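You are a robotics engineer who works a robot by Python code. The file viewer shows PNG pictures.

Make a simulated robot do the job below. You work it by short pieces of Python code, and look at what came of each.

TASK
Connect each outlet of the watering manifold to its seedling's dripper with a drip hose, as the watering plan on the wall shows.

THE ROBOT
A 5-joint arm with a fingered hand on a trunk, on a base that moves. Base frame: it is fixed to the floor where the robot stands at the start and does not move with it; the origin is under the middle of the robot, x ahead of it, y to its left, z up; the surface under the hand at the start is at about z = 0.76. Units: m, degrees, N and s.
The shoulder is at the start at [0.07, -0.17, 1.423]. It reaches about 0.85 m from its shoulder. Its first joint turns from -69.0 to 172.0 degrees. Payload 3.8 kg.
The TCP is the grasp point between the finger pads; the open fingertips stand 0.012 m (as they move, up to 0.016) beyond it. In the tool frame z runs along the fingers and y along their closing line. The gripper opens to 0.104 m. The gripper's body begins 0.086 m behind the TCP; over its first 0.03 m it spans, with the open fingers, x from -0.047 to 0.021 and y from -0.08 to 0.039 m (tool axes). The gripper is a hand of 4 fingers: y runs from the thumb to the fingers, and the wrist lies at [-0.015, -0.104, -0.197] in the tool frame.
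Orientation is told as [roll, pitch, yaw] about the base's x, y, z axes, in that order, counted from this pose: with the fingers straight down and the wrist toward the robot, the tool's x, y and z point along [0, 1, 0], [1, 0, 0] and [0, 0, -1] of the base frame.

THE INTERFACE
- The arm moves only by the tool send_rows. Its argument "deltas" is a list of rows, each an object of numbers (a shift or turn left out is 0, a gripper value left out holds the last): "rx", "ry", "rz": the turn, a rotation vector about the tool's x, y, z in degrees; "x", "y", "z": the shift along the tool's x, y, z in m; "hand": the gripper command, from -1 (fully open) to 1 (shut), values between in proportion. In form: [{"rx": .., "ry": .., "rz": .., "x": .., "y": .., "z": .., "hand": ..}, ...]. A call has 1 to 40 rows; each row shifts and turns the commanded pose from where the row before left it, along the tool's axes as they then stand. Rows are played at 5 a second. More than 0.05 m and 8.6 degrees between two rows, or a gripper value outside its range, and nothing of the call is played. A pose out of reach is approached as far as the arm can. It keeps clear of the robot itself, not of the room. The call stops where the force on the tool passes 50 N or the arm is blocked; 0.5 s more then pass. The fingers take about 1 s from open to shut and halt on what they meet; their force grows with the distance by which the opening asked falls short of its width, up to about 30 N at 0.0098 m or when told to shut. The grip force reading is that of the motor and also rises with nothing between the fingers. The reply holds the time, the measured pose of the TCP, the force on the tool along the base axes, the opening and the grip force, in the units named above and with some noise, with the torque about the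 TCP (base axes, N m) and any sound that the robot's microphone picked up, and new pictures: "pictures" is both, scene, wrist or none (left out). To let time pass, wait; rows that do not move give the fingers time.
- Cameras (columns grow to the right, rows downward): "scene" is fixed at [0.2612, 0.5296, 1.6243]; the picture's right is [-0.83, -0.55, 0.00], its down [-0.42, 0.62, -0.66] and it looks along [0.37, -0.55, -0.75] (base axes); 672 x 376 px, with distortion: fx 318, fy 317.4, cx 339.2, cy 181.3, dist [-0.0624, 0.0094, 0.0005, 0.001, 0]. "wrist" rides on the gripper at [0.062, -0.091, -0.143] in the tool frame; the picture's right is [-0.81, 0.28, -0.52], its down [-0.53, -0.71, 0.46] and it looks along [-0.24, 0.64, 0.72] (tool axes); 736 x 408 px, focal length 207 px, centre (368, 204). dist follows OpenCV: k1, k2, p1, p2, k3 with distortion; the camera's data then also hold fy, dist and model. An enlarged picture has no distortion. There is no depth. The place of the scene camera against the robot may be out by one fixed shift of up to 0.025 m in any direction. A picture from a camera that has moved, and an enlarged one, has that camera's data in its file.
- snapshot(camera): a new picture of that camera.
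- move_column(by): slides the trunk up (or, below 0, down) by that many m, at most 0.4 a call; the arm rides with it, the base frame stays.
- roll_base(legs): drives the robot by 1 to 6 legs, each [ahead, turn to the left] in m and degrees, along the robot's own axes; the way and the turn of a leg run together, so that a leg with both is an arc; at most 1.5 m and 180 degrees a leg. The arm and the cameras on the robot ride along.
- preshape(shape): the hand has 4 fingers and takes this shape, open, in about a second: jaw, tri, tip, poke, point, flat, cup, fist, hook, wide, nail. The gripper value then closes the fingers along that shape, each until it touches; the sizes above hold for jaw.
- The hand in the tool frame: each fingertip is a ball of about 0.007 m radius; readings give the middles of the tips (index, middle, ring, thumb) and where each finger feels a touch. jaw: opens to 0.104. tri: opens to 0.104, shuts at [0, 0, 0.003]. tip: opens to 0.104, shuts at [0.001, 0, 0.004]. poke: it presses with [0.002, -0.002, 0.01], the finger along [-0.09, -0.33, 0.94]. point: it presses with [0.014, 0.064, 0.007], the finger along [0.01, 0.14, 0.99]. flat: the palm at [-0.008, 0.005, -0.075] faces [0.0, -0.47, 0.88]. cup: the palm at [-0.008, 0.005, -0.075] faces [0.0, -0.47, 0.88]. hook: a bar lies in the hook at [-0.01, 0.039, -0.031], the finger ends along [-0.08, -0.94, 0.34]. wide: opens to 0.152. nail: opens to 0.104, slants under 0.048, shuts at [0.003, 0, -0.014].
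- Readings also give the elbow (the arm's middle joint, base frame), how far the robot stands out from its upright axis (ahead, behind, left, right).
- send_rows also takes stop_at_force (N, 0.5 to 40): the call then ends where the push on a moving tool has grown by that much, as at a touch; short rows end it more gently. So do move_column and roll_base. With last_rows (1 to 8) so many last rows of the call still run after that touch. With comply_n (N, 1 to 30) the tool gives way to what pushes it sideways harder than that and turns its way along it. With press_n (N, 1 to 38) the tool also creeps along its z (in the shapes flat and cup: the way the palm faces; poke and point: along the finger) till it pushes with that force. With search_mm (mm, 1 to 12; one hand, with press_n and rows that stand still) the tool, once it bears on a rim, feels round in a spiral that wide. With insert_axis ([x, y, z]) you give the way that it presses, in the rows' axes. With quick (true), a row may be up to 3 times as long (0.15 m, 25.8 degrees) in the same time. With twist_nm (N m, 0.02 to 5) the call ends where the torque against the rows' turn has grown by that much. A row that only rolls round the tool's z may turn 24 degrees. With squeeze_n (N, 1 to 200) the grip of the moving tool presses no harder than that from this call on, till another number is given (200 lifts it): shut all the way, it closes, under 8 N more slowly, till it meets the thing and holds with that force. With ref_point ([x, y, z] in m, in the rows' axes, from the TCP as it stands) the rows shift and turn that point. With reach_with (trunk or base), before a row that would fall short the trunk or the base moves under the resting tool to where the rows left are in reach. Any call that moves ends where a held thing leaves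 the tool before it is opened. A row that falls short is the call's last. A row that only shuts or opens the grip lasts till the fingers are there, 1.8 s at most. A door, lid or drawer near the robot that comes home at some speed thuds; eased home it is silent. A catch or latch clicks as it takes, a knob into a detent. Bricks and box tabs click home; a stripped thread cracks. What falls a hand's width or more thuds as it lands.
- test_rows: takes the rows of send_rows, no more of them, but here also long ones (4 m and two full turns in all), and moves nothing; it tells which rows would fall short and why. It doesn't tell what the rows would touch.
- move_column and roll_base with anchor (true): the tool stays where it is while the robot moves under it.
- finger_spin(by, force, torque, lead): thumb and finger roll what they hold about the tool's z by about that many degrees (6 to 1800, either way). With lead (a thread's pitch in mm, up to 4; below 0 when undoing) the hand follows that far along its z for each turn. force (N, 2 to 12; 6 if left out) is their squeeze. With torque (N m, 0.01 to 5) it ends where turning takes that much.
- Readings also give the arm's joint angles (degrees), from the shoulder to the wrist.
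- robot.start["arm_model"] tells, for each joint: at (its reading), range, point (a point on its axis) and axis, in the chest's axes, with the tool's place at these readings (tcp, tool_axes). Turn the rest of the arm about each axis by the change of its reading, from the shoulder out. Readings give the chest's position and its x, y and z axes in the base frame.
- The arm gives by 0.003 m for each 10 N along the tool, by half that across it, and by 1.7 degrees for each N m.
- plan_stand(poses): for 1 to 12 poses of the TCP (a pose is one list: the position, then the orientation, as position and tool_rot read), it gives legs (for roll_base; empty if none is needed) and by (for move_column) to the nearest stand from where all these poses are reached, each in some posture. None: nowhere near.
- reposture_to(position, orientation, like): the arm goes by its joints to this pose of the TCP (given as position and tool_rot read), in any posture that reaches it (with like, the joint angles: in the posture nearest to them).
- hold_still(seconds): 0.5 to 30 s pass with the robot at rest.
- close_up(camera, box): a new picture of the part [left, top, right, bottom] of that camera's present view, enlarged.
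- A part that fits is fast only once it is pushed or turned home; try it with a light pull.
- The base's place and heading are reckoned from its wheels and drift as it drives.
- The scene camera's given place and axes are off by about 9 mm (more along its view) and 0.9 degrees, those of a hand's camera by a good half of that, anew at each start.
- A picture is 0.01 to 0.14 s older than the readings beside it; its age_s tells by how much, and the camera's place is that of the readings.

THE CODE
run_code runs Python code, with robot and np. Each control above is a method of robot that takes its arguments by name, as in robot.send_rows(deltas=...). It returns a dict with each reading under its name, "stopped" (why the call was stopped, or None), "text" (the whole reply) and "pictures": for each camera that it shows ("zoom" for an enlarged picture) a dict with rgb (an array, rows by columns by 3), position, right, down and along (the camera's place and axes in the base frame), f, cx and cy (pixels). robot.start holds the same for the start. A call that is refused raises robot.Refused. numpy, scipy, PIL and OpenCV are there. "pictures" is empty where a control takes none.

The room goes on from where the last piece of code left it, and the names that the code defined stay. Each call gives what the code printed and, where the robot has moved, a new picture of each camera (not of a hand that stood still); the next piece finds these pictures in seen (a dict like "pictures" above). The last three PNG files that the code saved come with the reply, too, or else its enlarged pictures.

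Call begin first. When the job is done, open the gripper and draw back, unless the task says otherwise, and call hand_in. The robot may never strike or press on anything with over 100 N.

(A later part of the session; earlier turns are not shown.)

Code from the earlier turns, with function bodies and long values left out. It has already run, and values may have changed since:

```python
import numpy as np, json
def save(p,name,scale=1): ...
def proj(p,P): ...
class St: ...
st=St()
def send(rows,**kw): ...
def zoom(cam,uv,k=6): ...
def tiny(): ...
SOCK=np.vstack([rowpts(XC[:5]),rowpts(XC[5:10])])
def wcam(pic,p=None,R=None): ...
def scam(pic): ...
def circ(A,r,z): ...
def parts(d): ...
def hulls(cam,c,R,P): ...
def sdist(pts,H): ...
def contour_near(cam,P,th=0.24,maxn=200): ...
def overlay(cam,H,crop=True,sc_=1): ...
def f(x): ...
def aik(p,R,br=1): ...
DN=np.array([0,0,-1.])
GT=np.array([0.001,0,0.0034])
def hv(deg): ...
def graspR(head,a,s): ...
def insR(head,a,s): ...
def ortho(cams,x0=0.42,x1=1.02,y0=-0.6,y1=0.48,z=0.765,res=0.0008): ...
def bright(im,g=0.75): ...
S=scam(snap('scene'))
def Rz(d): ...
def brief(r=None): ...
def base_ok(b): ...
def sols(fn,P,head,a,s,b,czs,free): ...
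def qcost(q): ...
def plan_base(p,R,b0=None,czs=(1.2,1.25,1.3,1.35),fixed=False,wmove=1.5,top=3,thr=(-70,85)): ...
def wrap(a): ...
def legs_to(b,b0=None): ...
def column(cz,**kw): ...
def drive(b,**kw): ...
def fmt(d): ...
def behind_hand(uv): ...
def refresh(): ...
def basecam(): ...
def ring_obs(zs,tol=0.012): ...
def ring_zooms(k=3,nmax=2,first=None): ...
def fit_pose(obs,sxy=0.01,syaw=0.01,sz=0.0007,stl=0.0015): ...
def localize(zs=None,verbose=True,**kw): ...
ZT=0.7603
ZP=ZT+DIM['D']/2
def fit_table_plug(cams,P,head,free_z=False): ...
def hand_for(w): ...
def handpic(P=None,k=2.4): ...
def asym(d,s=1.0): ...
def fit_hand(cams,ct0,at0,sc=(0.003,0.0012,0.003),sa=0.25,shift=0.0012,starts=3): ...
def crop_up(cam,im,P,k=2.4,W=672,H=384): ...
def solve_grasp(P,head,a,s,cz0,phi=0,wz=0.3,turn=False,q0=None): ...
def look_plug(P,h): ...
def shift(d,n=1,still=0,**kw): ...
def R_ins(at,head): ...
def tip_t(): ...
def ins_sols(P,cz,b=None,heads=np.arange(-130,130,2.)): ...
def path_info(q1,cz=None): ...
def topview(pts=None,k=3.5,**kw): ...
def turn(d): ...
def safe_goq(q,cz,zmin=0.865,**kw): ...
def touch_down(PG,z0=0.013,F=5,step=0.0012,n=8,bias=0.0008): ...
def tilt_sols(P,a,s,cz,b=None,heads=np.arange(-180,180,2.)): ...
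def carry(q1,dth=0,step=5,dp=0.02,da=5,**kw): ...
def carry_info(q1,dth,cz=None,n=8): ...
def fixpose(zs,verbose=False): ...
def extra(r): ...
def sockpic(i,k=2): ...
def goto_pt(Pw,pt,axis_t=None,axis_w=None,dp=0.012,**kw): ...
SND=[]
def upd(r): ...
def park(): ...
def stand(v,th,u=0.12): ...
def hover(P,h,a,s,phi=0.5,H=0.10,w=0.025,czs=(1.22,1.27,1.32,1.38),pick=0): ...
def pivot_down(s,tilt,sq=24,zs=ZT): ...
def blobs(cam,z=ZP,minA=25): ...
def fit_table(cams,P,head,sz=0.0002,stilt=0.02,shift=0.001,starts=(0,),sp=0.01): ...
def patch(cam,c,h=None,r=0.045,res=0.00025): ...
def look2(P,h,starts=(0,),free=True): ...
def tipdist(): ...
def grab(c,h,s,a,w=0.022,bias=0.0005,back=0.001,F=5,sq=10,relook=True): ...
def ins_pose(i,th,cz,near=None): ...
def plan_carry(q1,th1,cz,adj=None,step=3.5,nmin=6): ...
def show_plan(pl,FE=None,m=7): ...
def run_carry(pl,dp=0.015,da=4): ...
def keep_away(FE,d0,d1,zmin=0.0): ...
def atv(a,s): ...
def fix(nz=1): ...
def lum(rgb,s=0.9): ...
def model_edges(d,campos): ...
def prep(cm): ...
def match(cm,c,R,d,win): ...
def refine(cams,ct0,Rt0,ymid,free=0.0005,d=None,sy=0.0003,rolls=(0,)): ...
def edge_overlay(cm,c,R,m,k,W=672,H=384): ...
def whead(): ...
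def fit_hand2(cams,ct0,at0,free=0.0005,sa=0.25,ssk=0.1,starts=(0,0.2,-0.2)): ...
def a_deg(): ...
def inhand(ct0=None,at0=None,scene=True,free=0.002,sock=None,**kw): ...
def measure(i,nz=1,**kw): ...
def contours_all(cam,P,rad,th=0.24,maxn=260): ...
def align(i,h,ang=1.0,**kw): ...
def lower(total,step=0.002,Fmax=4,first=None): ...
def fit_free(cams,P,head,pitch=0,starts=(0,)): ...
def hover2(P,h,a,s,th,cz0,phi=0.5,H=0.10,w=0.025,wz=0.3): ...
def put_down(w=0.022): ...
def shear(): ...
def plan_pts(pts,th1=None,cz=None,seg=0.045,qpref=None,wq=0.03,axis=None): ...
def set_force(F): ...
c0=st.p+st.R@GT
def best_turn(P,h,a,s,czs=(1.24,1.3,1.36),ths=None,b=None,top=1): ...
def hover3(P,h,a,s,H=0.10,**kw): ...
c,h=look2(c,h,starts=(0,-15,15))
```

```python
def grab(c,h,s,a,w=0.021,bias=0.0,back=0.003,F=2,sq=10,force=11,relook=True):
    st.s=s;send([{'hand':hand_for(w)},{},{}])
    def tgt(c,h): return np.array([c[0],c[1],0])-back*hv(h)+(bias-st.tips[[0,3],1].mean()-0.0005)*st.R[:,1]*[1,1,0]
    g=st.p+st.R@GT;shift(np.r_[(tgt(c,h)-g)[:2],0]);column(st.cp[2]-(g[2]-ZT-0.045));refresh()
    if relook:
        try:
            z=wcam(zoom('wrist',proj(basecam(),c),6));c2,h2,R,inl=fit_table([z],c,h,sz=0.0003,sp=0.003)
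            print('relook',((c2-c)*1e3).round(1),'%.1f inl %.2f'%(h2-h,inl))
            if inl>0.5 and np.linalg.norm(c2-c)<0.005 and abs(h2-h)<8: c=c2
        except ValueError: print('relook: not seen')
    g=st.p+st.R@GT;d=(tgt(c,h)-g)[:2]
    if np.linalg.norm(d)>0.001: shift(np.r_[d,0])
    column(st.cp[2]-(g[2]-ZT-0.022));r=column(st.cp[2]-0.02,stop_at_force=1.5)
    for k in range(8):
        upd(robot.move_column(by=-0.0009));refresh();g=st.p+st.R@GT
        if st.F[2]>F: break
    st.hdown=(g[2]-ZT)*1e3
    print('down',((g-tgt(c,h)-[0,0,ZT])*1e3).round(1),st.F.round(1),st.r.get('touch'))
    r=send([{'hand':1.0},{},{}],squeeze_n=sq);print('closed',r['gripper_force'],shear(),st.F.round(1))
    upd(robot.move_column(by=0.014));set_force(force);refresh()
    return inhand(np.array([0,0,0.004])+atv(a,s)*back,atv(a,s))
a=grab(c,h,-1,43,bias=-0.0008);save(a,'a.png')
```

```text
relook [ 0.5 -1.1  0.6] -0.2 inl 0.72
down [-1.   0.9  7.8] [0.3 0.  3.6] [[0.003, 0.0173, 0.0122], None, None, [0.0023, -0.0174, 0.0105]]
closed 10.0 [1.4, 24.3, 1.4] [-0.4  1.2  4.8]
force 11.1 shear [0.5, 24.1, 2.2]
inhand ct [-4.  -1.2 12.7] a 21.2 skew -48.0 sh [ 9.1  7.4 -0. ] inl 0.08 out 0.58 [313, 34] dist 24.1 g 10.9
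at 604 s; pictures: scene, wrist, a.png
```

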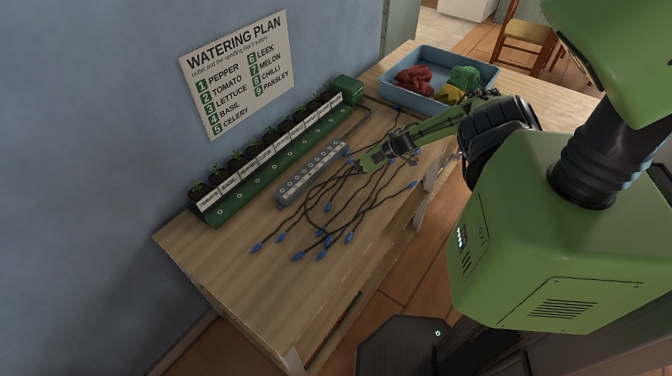

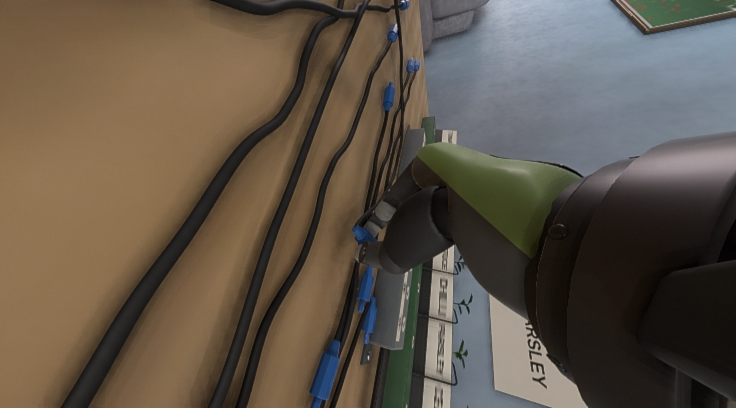

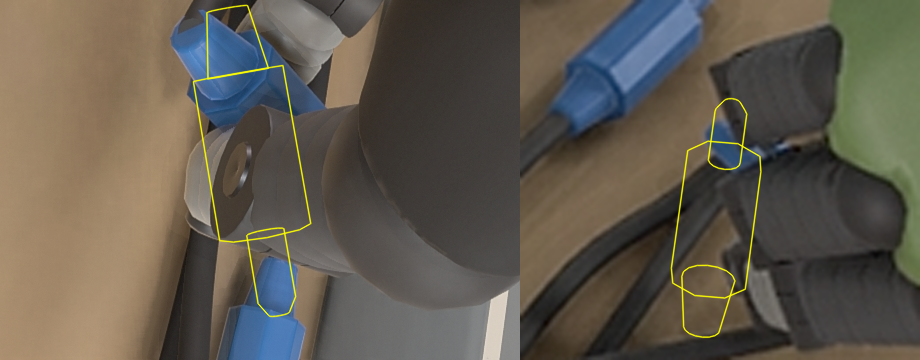

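```python
import inspect
column(st.cp[2]+0.04);refresh();brief();print(shear())
im=inhand(ct0=np.array([-0.001,0,0.006]),at0=atv(35,-1));save(im,'a.png')
tv=topview();save(tv,'b.png')
for th in (25,30,35,40,45,50):
    for cz in (1.26,1.3,1.34):
        o=ins_pose(9,th,cz)
        if o: print(th,cz,o[0].round(),round(o[1]),round(float(qcost(o[0])),1))
```

```text
t 606.1 p [ 0.6616 -0.1648  0.826 ] q [-39.7  59.6  69.3  26.1  -0.7] F [-0.1 -0.3  0. ] w 0.0055 g 10.6 base [ 0.129  0.206 28.128] cz 1.346 stop None
[0.5, 24.1, 2.2]
inhand ct [ 7.2 -0.2 -4.4] a 40.2 skew 36.1 sh [33.9 11.8  0.4] inl 0.14 out 0.17 [388, 141] dist 24.1 g 10.6
25 1.26 [ 41.  10.  43. -45. 116.] 53 0.6
25 1.3 [ 47.   9.  23. -31. 114.] 54 1.4
30 1.26 [ 36.  15.  50. -49. 123.] 50 0.5
30 1.3 [ 39.  14.  36. -38. 121.] 51 0.8
35 1.26 [ 32.  20.  56. -52. 131.] 46 0.4
35 1.3 [ 34.  19.  44. -42. 129.] 48 0.5
35 1.34 [ 41.  18.  21. -26. 125.] 50 1.5
40 1.26 [ 27.  25.  60. -55. 140.] 42 0.5
40 1.3 [ 29.  23.  49. -46. 137.] 45 0.5
40 1.34 [ 34.  22.  33. -33. 134.] 47 0.9
45 1.26 [ 23.  30.  63. -59. 150.] 37 0.6
45 1.3 [ 24.  28.  53. -49. 147.] 41 0.5
45 1.34 [ 28.  27.  39. -37. 143.] 44 0.7
50 1.26 [ 19.  34.  65. -63. 161.] 31 0.8
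50 1.3 [ 20.  33.  56. -52. 157.] 36 0.6
50 1.34 [ 22.  31.  43. -40. 152.] 40 0.7
at 606 s; pictures: scene, wrist, a.png, b.png
```

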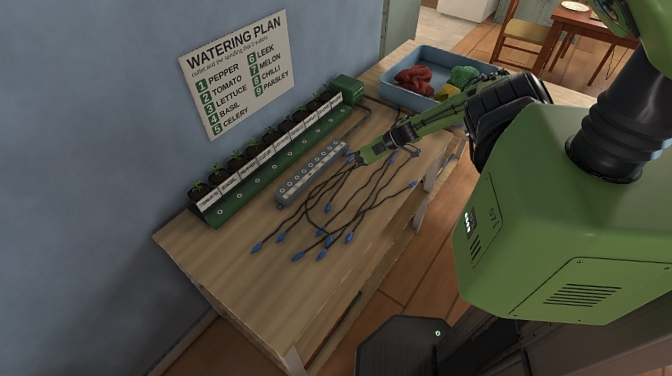

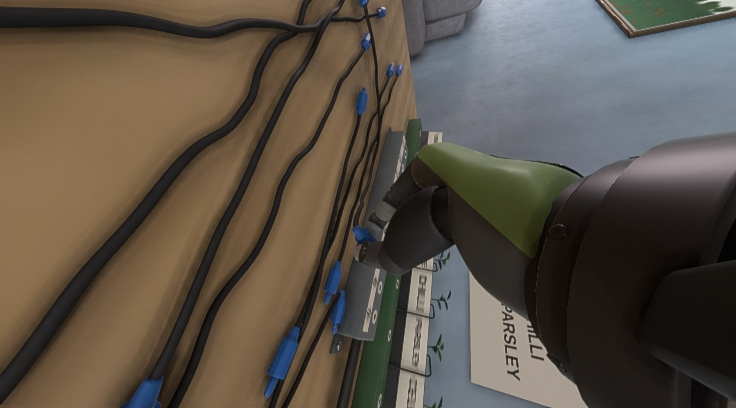

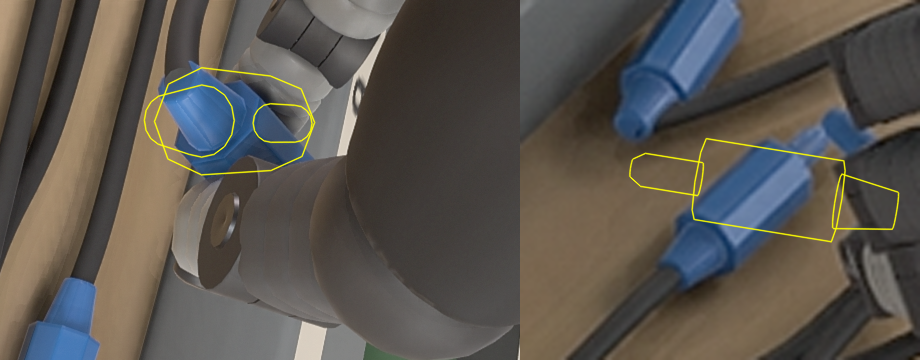

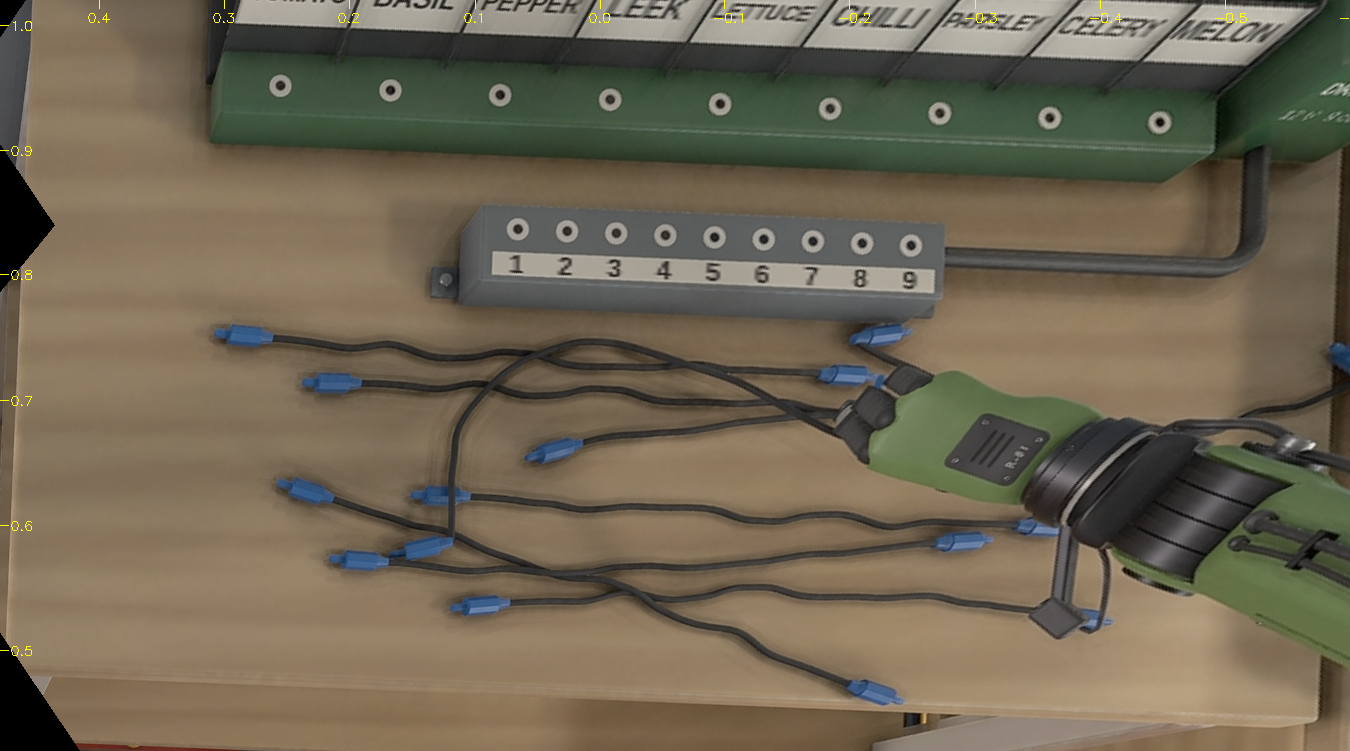

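```python
refresh()
im=inhand(ct0=np.array([-0.001,0,0.006]),at0=atv(35,-1),scene=False);save(im,'a.png')
for th in (25,30,35,40,45,50,55):
    for cz in (1.26,1.3,1.34):
        o=ins_pose(9,th,cz)
        if o: print(th,cz,o[0].round(),round(o[1]),round(float(qcost(o[0])),1))
```

```text
inhand ct [-1.1  0.   2.9] a 27.0 skew 3.4 sh [0. 0. 0.] inl 0.52 out 0.03 [387] dist 24.1 g 10.9
25 1.26 [ 32.  12.  44. -11.  87.] 55 0.5
25 1.3 [41. 11. 18.  6. 84.] 55 2.1
30 1.26 [ 28.  17.  50. -13.  92.] 56 0.3
30 1.3 [33. 16. 32. -0. 90.] 56 1.2
35 1.26 [ 23.  23.  54. -14.  99.] 57 0.2
35 1.3 [27. 21. 38. -2. 96.] 57 0.8
40 1.26 [ 17.  29.  57. -14. 106.] 58 0.3
40 1.3 [ 22.  27.  43.  -3. 103.] 59 0.7
45 1.26 [ 12.  36.  59. -12. 114.] 60 0.4
45 1.3 [ 16.  32.  45.  -2. 110.] 61 0.8
45 1.34 [ 28.  29.  18.  15. 103.] 60 2.4
50 1.26 [  5.  42.  59.  -8. 123.] 63 0.7
50 1.3 [ 11.  38.  45.   1. 117.] 64 1.0
55 1.26 [ -2.  48.  56.   0. 130.] 69 1.3
55 1.3 [  5.  43.  43.   7. 123.] 67 1.5
at 607 s; pictures: scene, wrist, a.png
```

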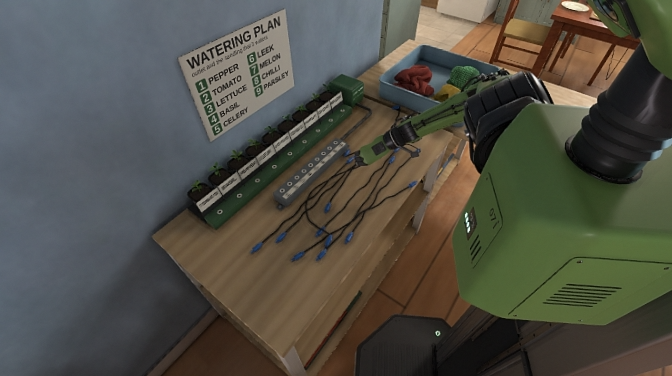

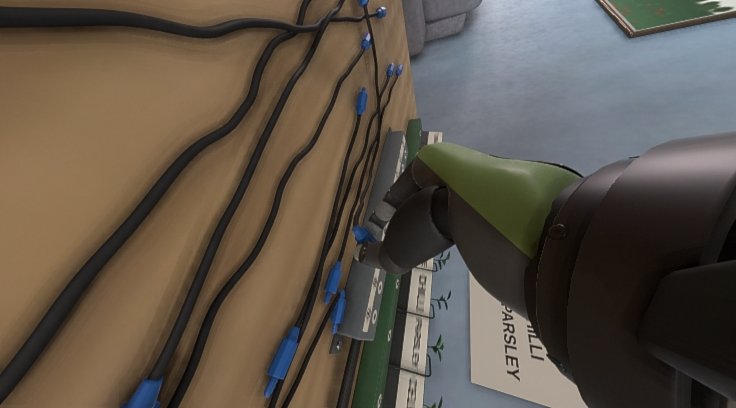

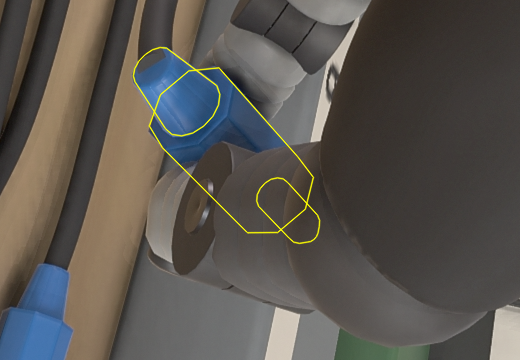

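```python
print(st.tips)
q1,w=ins_pose(9,38,1.275);print(q1,w)
FE=np.array([0.582,0.14,0.767])
pl=plan_carry(q1,38,1.346,adj=keep_away(FE,0.31,0.36,0.86),nmin=10);show_plan(pl,FE,m=11)
for q,t,p,R in pl: print(q.round(),(R@st.at).round(2))
tiny()
```

```text
[[ 0.0007  0.0116  0.0049]
 [-0.0077 -0.0029 -0.0593]
 [-0.0242 -0.0041 -0.0648]
 [ 0.0002 -0.0125  0.0027]]
[ 20.9518  26.01    51.2008 -10.1137 102.3046] 57.76372038489361
path [[0.66, -0.16, 0.82], [0.7, -0.15, 0.86], [0.73, -0.14, 0.86], [0.77, -0.12, 0.86], [0.82, -0.09, 0.86], [0.86, -0.05, 0.86], [0.9, 0.01, 0.86], [0.92, 0.08, 0.86], [0.93, 0.15, 0.86], [0.93, 0.21, 0.87], [0.93, 0.26, 0.89]] low 0.816 maxx 0.940 [0.31, 0.32, 0.32, 0.33, 0.33, 0.33, 0.34, 0.34, 0.35, 0.35, 0.37]
[-40.  60.  69.  26.  -1.] [ 0.95 -0.18  0.26]
[-40.  67.  69.  29.  20.] [ 0.95 -0.3   0.09]
[-33.  63.  67.  22.  31.] [ 0.86 -0.51  0.03]
[-24.  58.  64.  17.  39.] [ 0.73 -0.68 -0.07]
[-14.  53.  59.  13.  46.] [ 0.59 -0.78 -0.2 ]
[-3. 47. 54.  9. 53.] [ 0.47 -0.8  -0.37]
[ 7. 41. 49.  5. 59.] [ 0.36 -0.75 -0.56]
[15. 36. 45.  2. 67.] [ 0.26 -0.63 -0.73]
[19. 32. 43. -0. 77.] [ 0.17 -0.45 -0.88]
[21. 28. 44. -3. 89.] [ 0.08 -0.23 -0.97]
[ 21.  26.  51. -10. 102.] [-0.  0. -1.]
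at 607 s; pictures: t.png
```

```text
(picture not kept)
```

```python
def keep2(FE,d0,d1,zmin=0.0,xmax=0.885):
    a=keep_away(FE,d0,d1,zmin)
    def adj(p,t):
        p=a(p,t);p[0]=min(p[0],xmax+max(0,t-0.8)*0.2);return p
    return adj
pl=plan_carry(q1,38,1.346,adj=keep2(FE,0.31,0.36,0.865),nmin=10);show_plan(pl,FE,m=11)
run_carry(pl);refresh();brief();print(shear())
im=measure(9);save(im,'a.png')
```

```text
path [[0.66, -0.16, 0.82], [0.7, -0.15, 0.86], [0.73, -0.14, 0.86], [0.77, -0.12, 0.86], [0.82, -0.09, 0.87], [0.86, -0.05, 0.87], [0.88, 0.01, 0.87], [0.88, 0.08, 0.86], [0.89, 0.15, 0.86], [0.91, 0.21, 0.87], [0.93, 0.26, 0.89]] low 0.816 maxx 0.935 [0.31, 0.32, 0.32, 0.33, 0.33, 0.33, 0.33, 0.31, 0.3, 0.33, 0.37]
t 624.5 p [0.9264 0.2656 0.8946] q [ 21.1  26.   51.2 -10.4 101.9] F [-0.5 -0.1 -0.2] w 0.0045 g 10.5 base [ 0.128  0.205 38.015] cz 1.347 stop None
[0.8, 23.4, 2.3]
fixpose: few rings 1
inhand ct [-1.2  0.3  3.1] a 24.3 skew 1.1 sh [-1.8 -0.1 -0. ] inl 0.39 out 0.02 [431, 133] dist 23.4 g 10.9
tip-sock mm [-2.6  0.2 71.9] tilt [-3.5 -1.3] F [ 0.  -0.4 -0.1] w 58
at 625 s; pictures: scene, wrist, a.png
```

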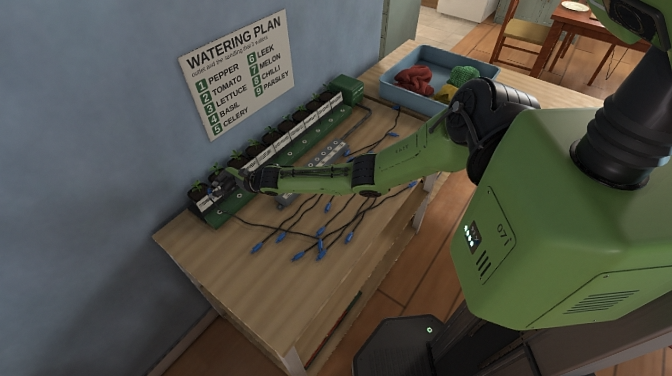

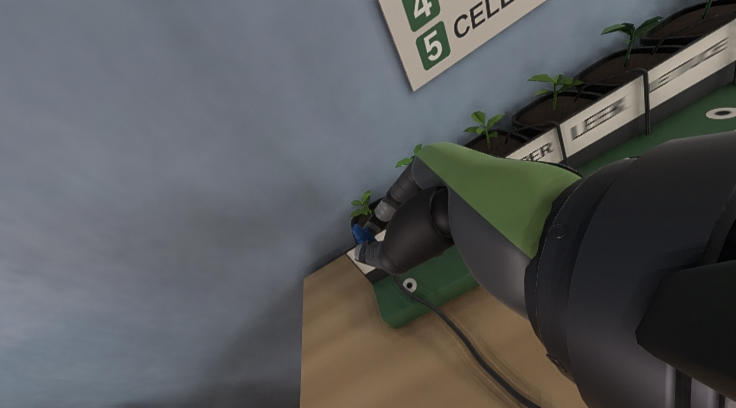

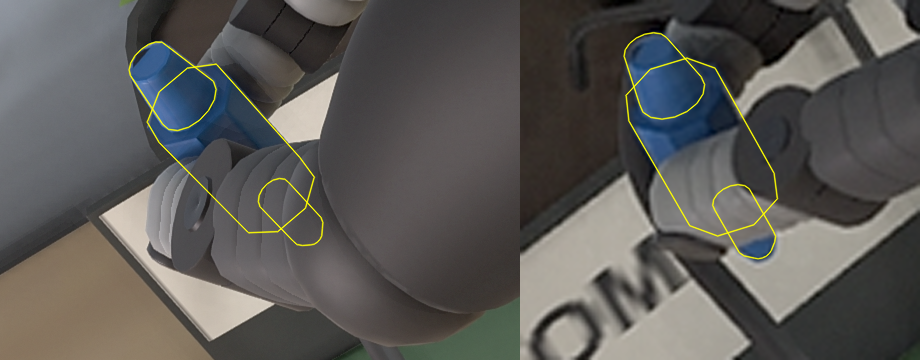

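```python
def hand_axis(ap,skew=None):
    v=atv(ap,st.s);v[1]=st.at[1] if skew is None else skew;return v/np.linalg.norm(v)
def align2(i,h,ap,skew=None,**kw):
    return goto_pt(SOCK[i]+[0,0,h],tip_t(),hand_axis(ap,skew),DN,**kw)
align2(9,0.072,32,skew=0);column(st.cp[2]-0.05)
im=measure(9);brief();save(im,'a.png')
z=scam(zoom('scene',proj(S,SOCK[9]+[0,0,0.02]),6));save(bright(z['rgb']),'b.png')
save(sockpic(9,1),'c.png')
```

```text
fixpose: few rings 0
inhand ct [-1.2  0.3  2.9] a 25.5 skew 1.5 sh [-2.6  1.3  0. ] inl 0.61 out 0.00 [407, 105] dist 23.4 g 10.8
tip-sock mm [-0.8  0.4 22.9] tilt [-2.4 -6.2] F [-0.1  0.2  0. ] w 58
t 627.5 p [0.9261 0.2681 0.8455] q [ 22.   25.9  51.8 -13.5  96.1] F [-0.1  0.2  0. ] w 0.0045 g 10.8 base [ 0.127  0.206 38.023] cz 1.298 stop None
at 627 s; pictures: scene, wrist, a.png, b.png, c.png
```

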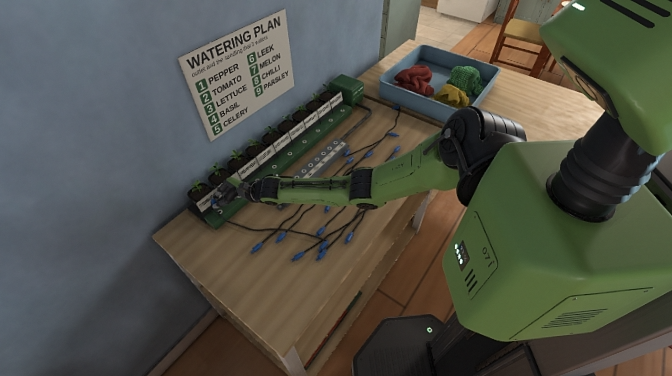

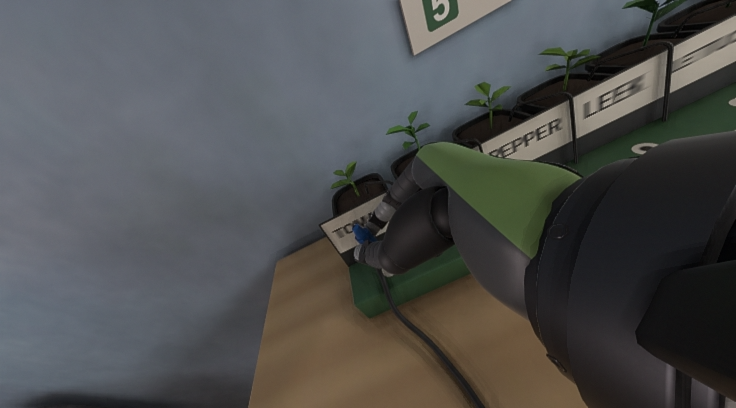

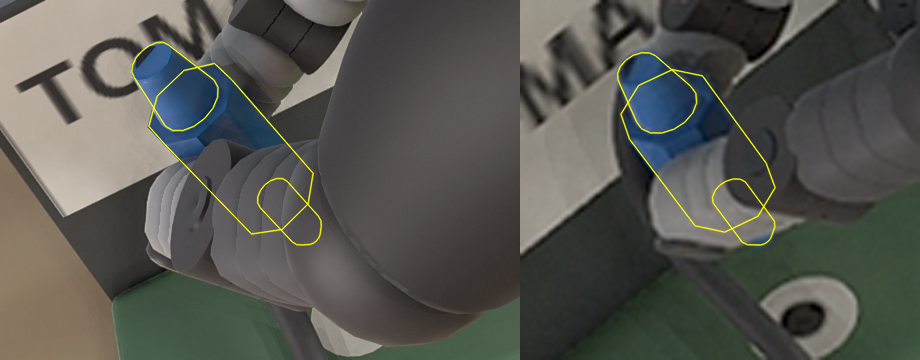

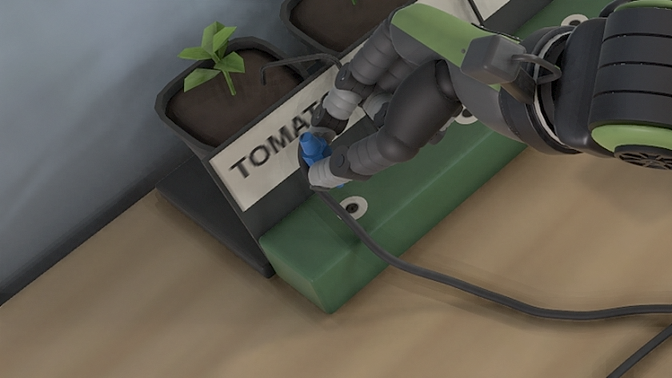

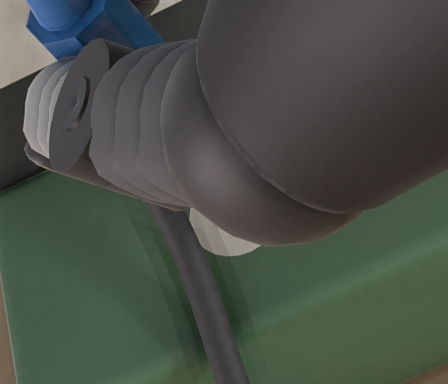

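```python
align2(9,0.023,32,skew=0);column(st.cp[2]-0.017)
im=measure(9);brief();save(im,'a.png')
def spic(i,k=4,dz=0.008,W=448,H=384):
    z=scam(zoom('scene',proj(S,SOCK[i]+[0,0,dz]),6));im=bright(z['rgb']).copy()
    return crop_up(z,im,SOCK[i]+[0,0,dz],k=k,W=W,H=H)
save(np.hstack([spic(9),sockpic(9,1)]),'b.png')
```

```text
fixpose: few rings 1
inhand ct [-0.7  0.7  3.1] a 28.5 skew 3.5 sh [-1.8  0.5 -0. ] inl 0.45 out 0.02 [445, 90] dist 22.7 g 11.1
tip-sock mm [2.5 1.7 6.6] tilt [ 0.9 -4.6] F [0.4 0.3 0.1] w 57
t 629.4 p [0.9273 0.2685 0.8289] q [ 22.2  25.8  51.6 -13.5  96. ] F [0.4 0.3 0.1] w 0.0044 g 11.1 base [ 0.128  0.205 38.023] cz 1.280 stop None
at 632 s; pictures: scene, wrist, a.png, b.png
```

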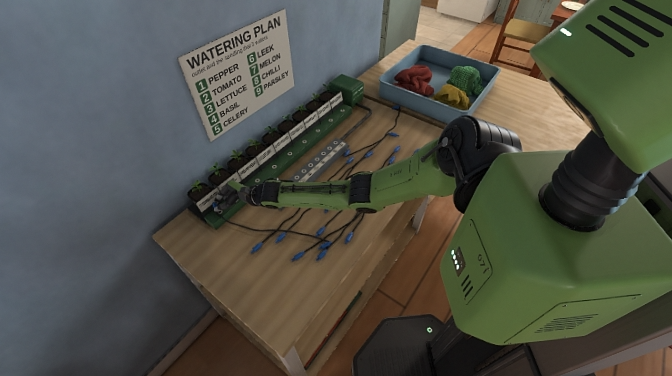

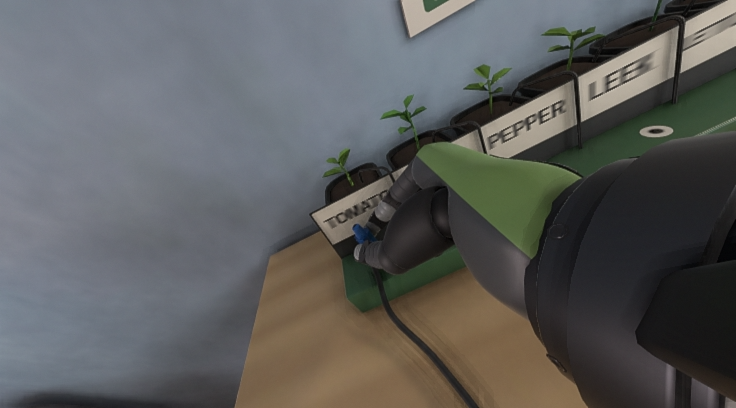

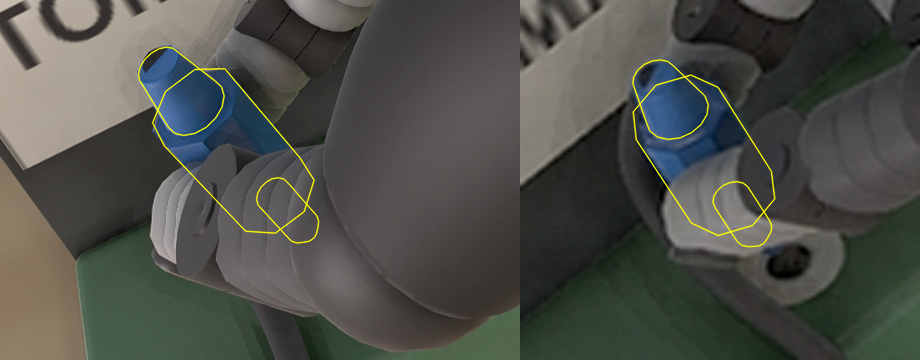

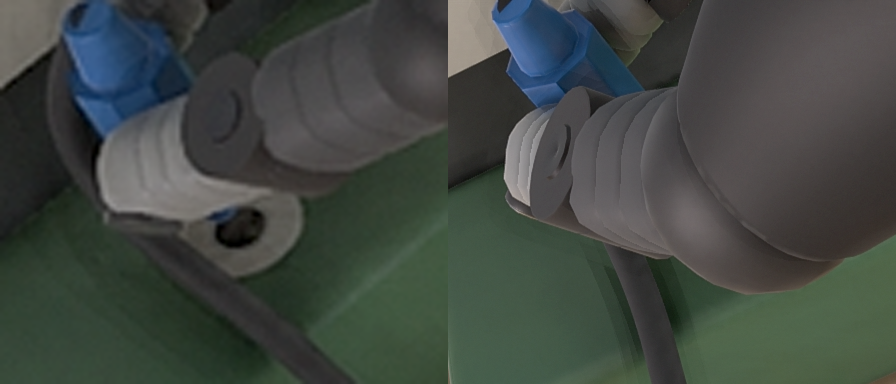

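```python
shift([-0.001,-0.0005,0])
lower(0.012,0.0015,3,first=0.003);print(shear())
save(np.hstack([spic(9),sockpic(9,1)]),'b.png')
```

```text
[(3.0, [-0.1, -0.2, 0.4]), (4.5, [0.2, -0.2, 0.5]), (6.0, [0.4, 0.4, 0.9]), (7.5, [0.0, -0.0, 1.4]), (9.0, [0.9, 0.1, 2.5]), (10.5, [-0.2, 0.2, 3.3])]
[1.7, 20.8, 1.1]
at 643 s; pictures: scene, wrist, b.png
```

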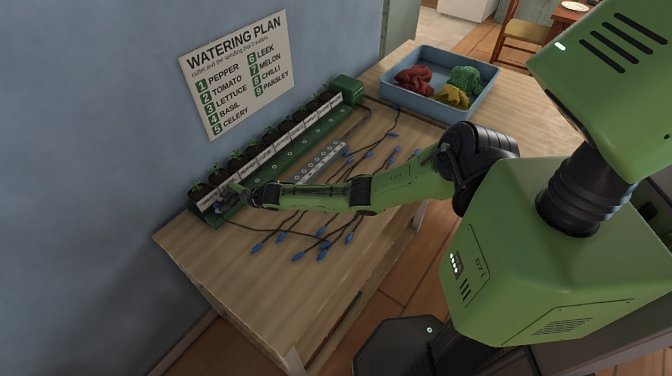

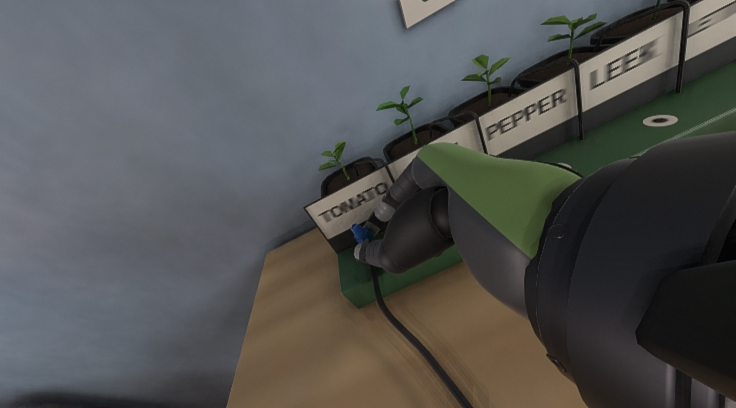

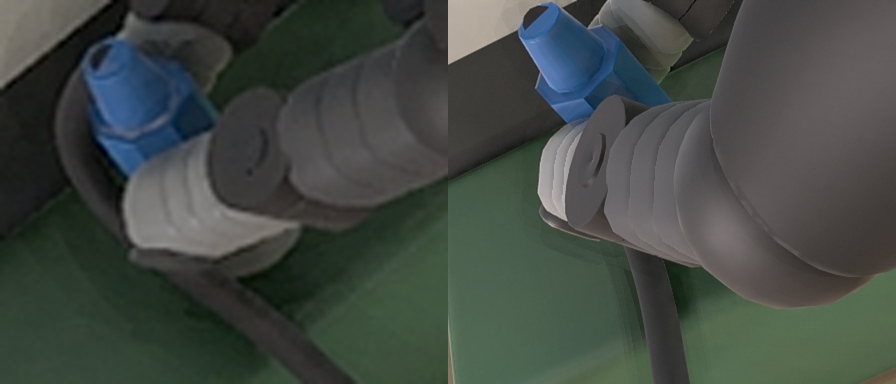

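```python
r=send([{'hand':1.0},{}],squeeze_n=8/0.45);print(r['gripper_force'],shear())
im=measure(9);brief();save(im,'a.png');print(st.r.get('touch'))
```

```text
17.9 [1.2, 21.3, 1.1]
fixpose: few rings 1
inhand ct [-0.3  0.3  3. ] a 26.2 skew 2.3 sh [-1.5  1.  -0. ] inl 0.53 out 0.01 [384, 91] dist 21.3 g 17.8
tip-sock mm [ 2.4  0.4 -3.2] tilt [-0.9 -5.9] F [ 0.5 -0.3  3.6] w 57
t 644.5 p [0.9284 0.2674 0.8186] q [ 22.   25.9  51.9 -13.3  96.1] F [ 0.5 -0.3  3.6] w 0.0028 g 17.8 base [ 0.127  0.206 38.015] cz 1.270 stop None
[[0.0013, 0.007, 0.0051], None, None, [-0.0004, -0.0069, 0.0046]]
at 644 s; pictures: scene, wrist, a.png
```

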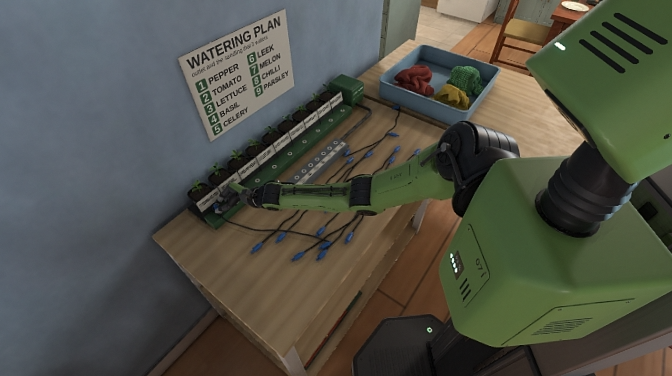

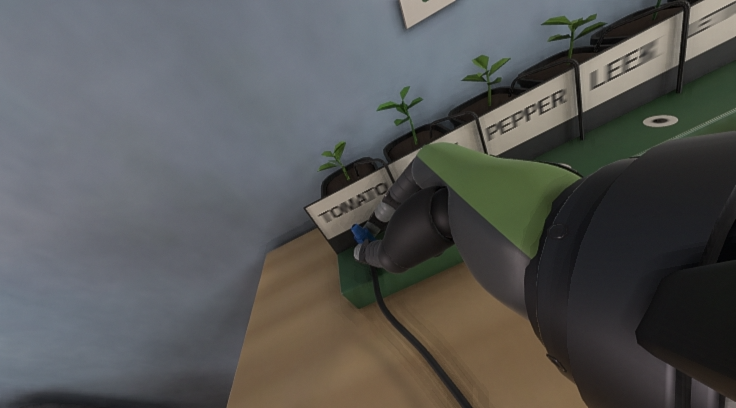

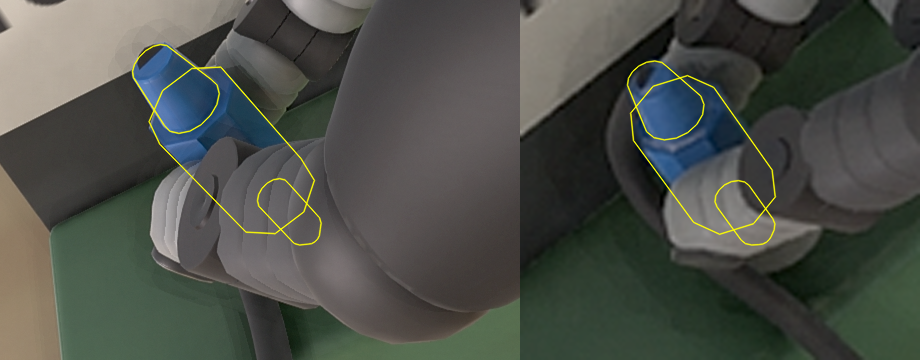

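```python
r=send([{'hand':1.0},{}],squeeze_n=13);print(r['gripper_force'],shear())
shift([-0.0012,-0.002,0]);refresh();print(st.F,shear())
lower(0.0045,0.0015,7);print(shear(),st.r.get('touch'))
im=measure(9);save(im,'a.png')
```

```text
13.6 [2.9, 21.7, 1.3]
[-1.1622  0.9327  1.66  ] [3.3, 23.9, 2.1]
[(1.5, [-0.7, 0.9, 3.2]), (3.0, [-0.8, 1.0, 4.1]), (4.5, [-1.0, 0.6, 5.0])]
[2.4, 22.5, 2.8] [[0.0029, 0.0065, 0.0044], None, None, [0.0021, -0.0068, 0.0045]]
fixpose: few rings 1
inhand ct [2.  0.9 3.7] a 28.9 skew 4.0 sh [-1.3  0.3  0. ] inl 0.45 out 0.02 [406, 91] dist 22.5 g 13.2
tip-sock mm [ 2.5  0.2 -5.1] tilt [ 2.1 -4.3] F [-0.1  0.2  5.6] w 57
at 650 s; pictures: scene, wrist, a.png
```

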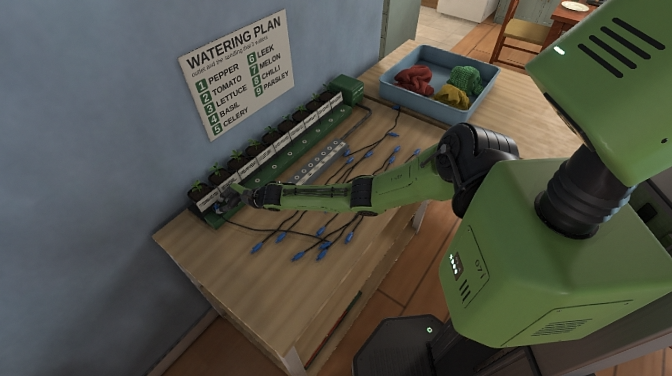

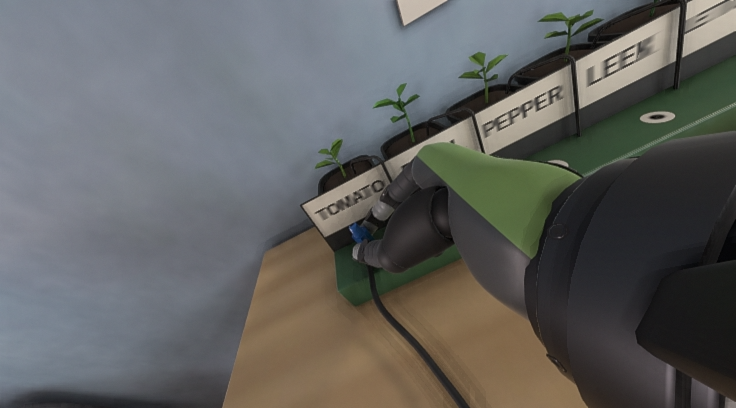

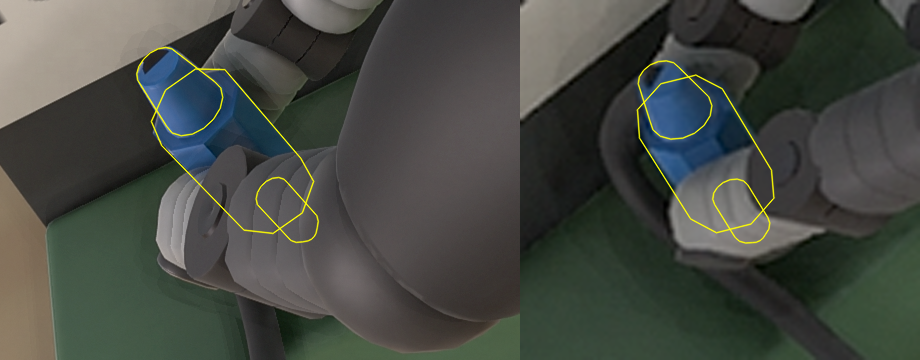

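```python
r=send([{'hand':1.0},{}],squeeze_n=20);print(r['gripper_force'],shear())
def push_home(total=0.012,step=0.0015,Fmax=17):
    n0=len(SND);log=[];d=0
    while d<total:
        upd(robot.move_column(by=-step));d+=step;refresh();log.append((round(d*1e3,1),st.F.round(1).tolist(),round(tipdist(),1)))
        if any('snap' in s for t,s in SND[n0:]) or st.F[2]>Fmax or tipdist()<17.5: break
    print(log,shear(),st.r.get('touch'));return any('snap' in s for t,s in SND[n0:])
ok=push_home(0.0105);print(ok)
im=measure(9);save(im,'a.png')
```

```text
20.3 [0.6, 23.3, 1.8]
   659.1 heard: snap
[(1.5, [1.6, 0.3, 6.7], np.float64(22.2)), (3.0, [0.8, -0.5, 8.4], np.float64(22.2)), (4.5, [0.6, 0.1, 9.7], np.float64(21.7)), (6.0, [0.4, -0.2, 10.3], np.float64(21.7)), (7.5, [0.5, 0.1, 11.6], np.float64(21.7)), (9.0, [-1.2, -0.9, 14.1], np.float64(21.7)), (10.5, [-0.2, -0.9, 15.2], np.float64(21.7)), (12.0, [-0.4, -0.9, 14.3], np.float64(21.1))] [2.0, 21.1, 1.0] [[0.0005, 0.0073, 0.0058], None, None, [0.0001, -0.0058, 0.0025]]
True
fixpose: few rings 1
inhand ct [2.8 0.4 1.6] a 31.7 skew 5.1 sh [-1.6  0.3 -0. ] inl 0.43 out 0.01 [409, 92] dist 21.5 g 20.3
tip-sock mm [ 2.2  0.9 -9.9] tilt [ 4.9 -2.5] F [-0.9 -1.7 11.1] w 57
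at 660 s; pictures: scene, wrist, a.png
```

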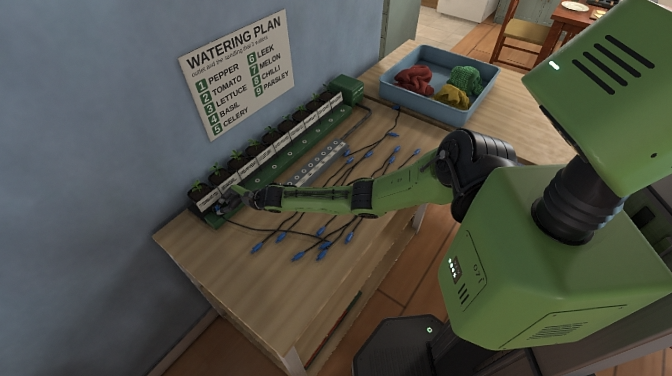

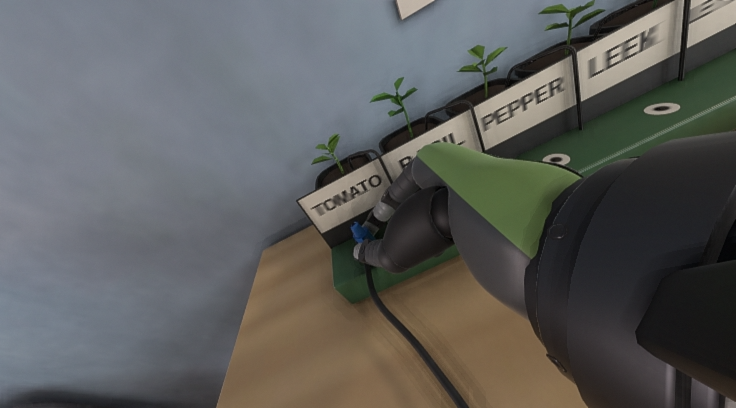

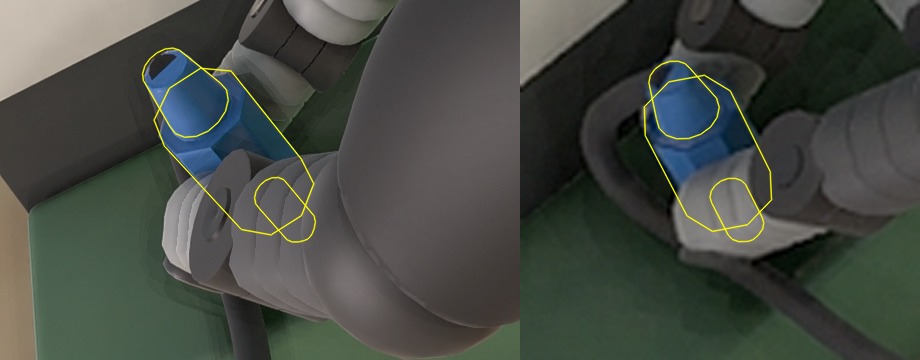

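```python
def tug(F=2.0,step=0.0015,n=12):
    n0=len(SND);log=[]
    for k in range(n):
        s=0.003 if st.F[2]>6 else (step if st.F[2]>0 else 0.0009)
        upd(robot.move_column(by=s));refresh();log.append(round(float(st.F[2]),1))
        if st.F[2]<-F: break
    pop=any('pop' in s for t,s in SND[n0:]);print('tug',log,'pop' if pop else '');
    if st.F[2]<-F and not pop: upd(robot.move_column(by=-0.0012));return True
    return False
def leave(w=0.026,back=0.03,up=0.06):
    send([{'hand':hand_for(w)},{},{}])
    d=-st.R[:,2].copy();d[2]=max(d[2],0.3);d/=np.linalg.norm(d)
    r=shift(d*back,n=3);print('F',st.F.round(1));column(st.cp[2]+up)
ok=tug();print(ok)
if ok:
    leave();st.used.add(9)
save(np.hstack([spic(9,3),sockpic(9,1)]),'b.png')
```

```text
tug [8.0, 5.2, 3.7, 2.1, -0.6, -0.9, -1.4, -1.4, -1.4, -2.8] 
True
F [-0.2 -1.1  0.5]
at 676 s; pictures: scene, wrist, b.png
```

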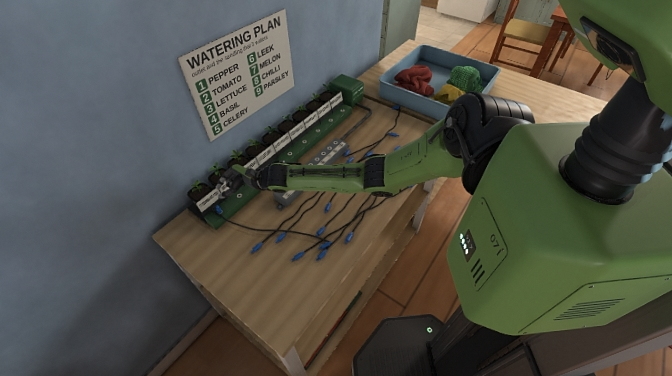

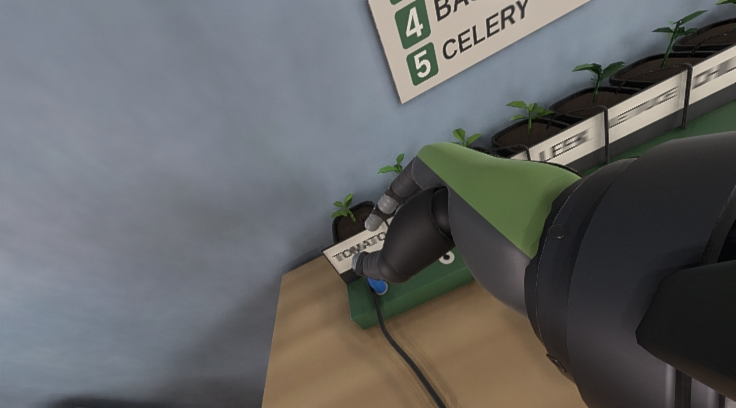

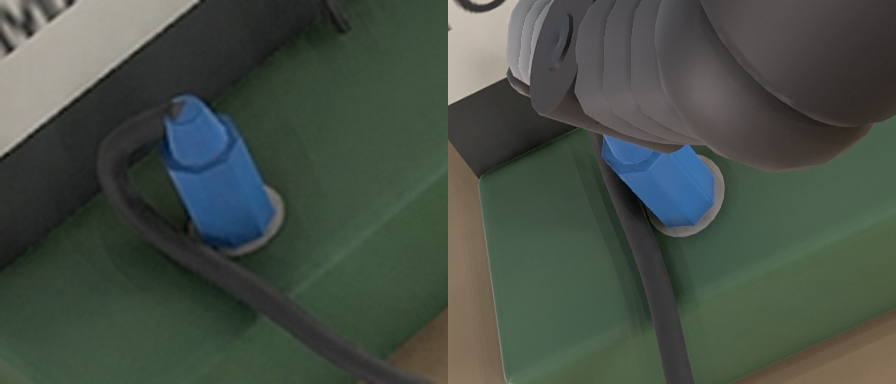

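```python
LINK={9:'I'}
park();brief()
tv=topview();save(tv,'b.png')
for nm,P,h in (('A',(0.72,-0.198),-92),('B',(0.677,-0.264),-95),('E',(0.6,-0.355),-92),('G',(0.582,-0.29),-88),('F',(0.468,-0.22),-110)):
    print(nm,best_turn(np.array(P),h,36,-1))
```

```text
t 682.0 p [0.6918 0.3244 1.054 ] q [-10.   18.1 111.7 -34.6  14.8] F [ 0.4  0.4 -0.8] w 0.0234 g 0.1 base [ 0.128  0.206 38.023] cz 1.470 stop None
A [(1.99, np.float64(40.0), 1.3, -93, array([-33.,  58.,  75., -48.,  62.]))]
B [(1.77, np.float64(13.0), 1.24, -94, array([ -4.,  45.,  85., -55.,  18.]))]
E [(0.71, np.float64(-11.0), 1.3, -92, array([ 16.,  25.,  64., -35., -19.]))]
G [(1.2, np.float64(-14.0), 1.24, -88, array([  8.,  21.,  89., -52., -23.]))]
F []
at 682 s; pictures: scene, wrist, b.png
```

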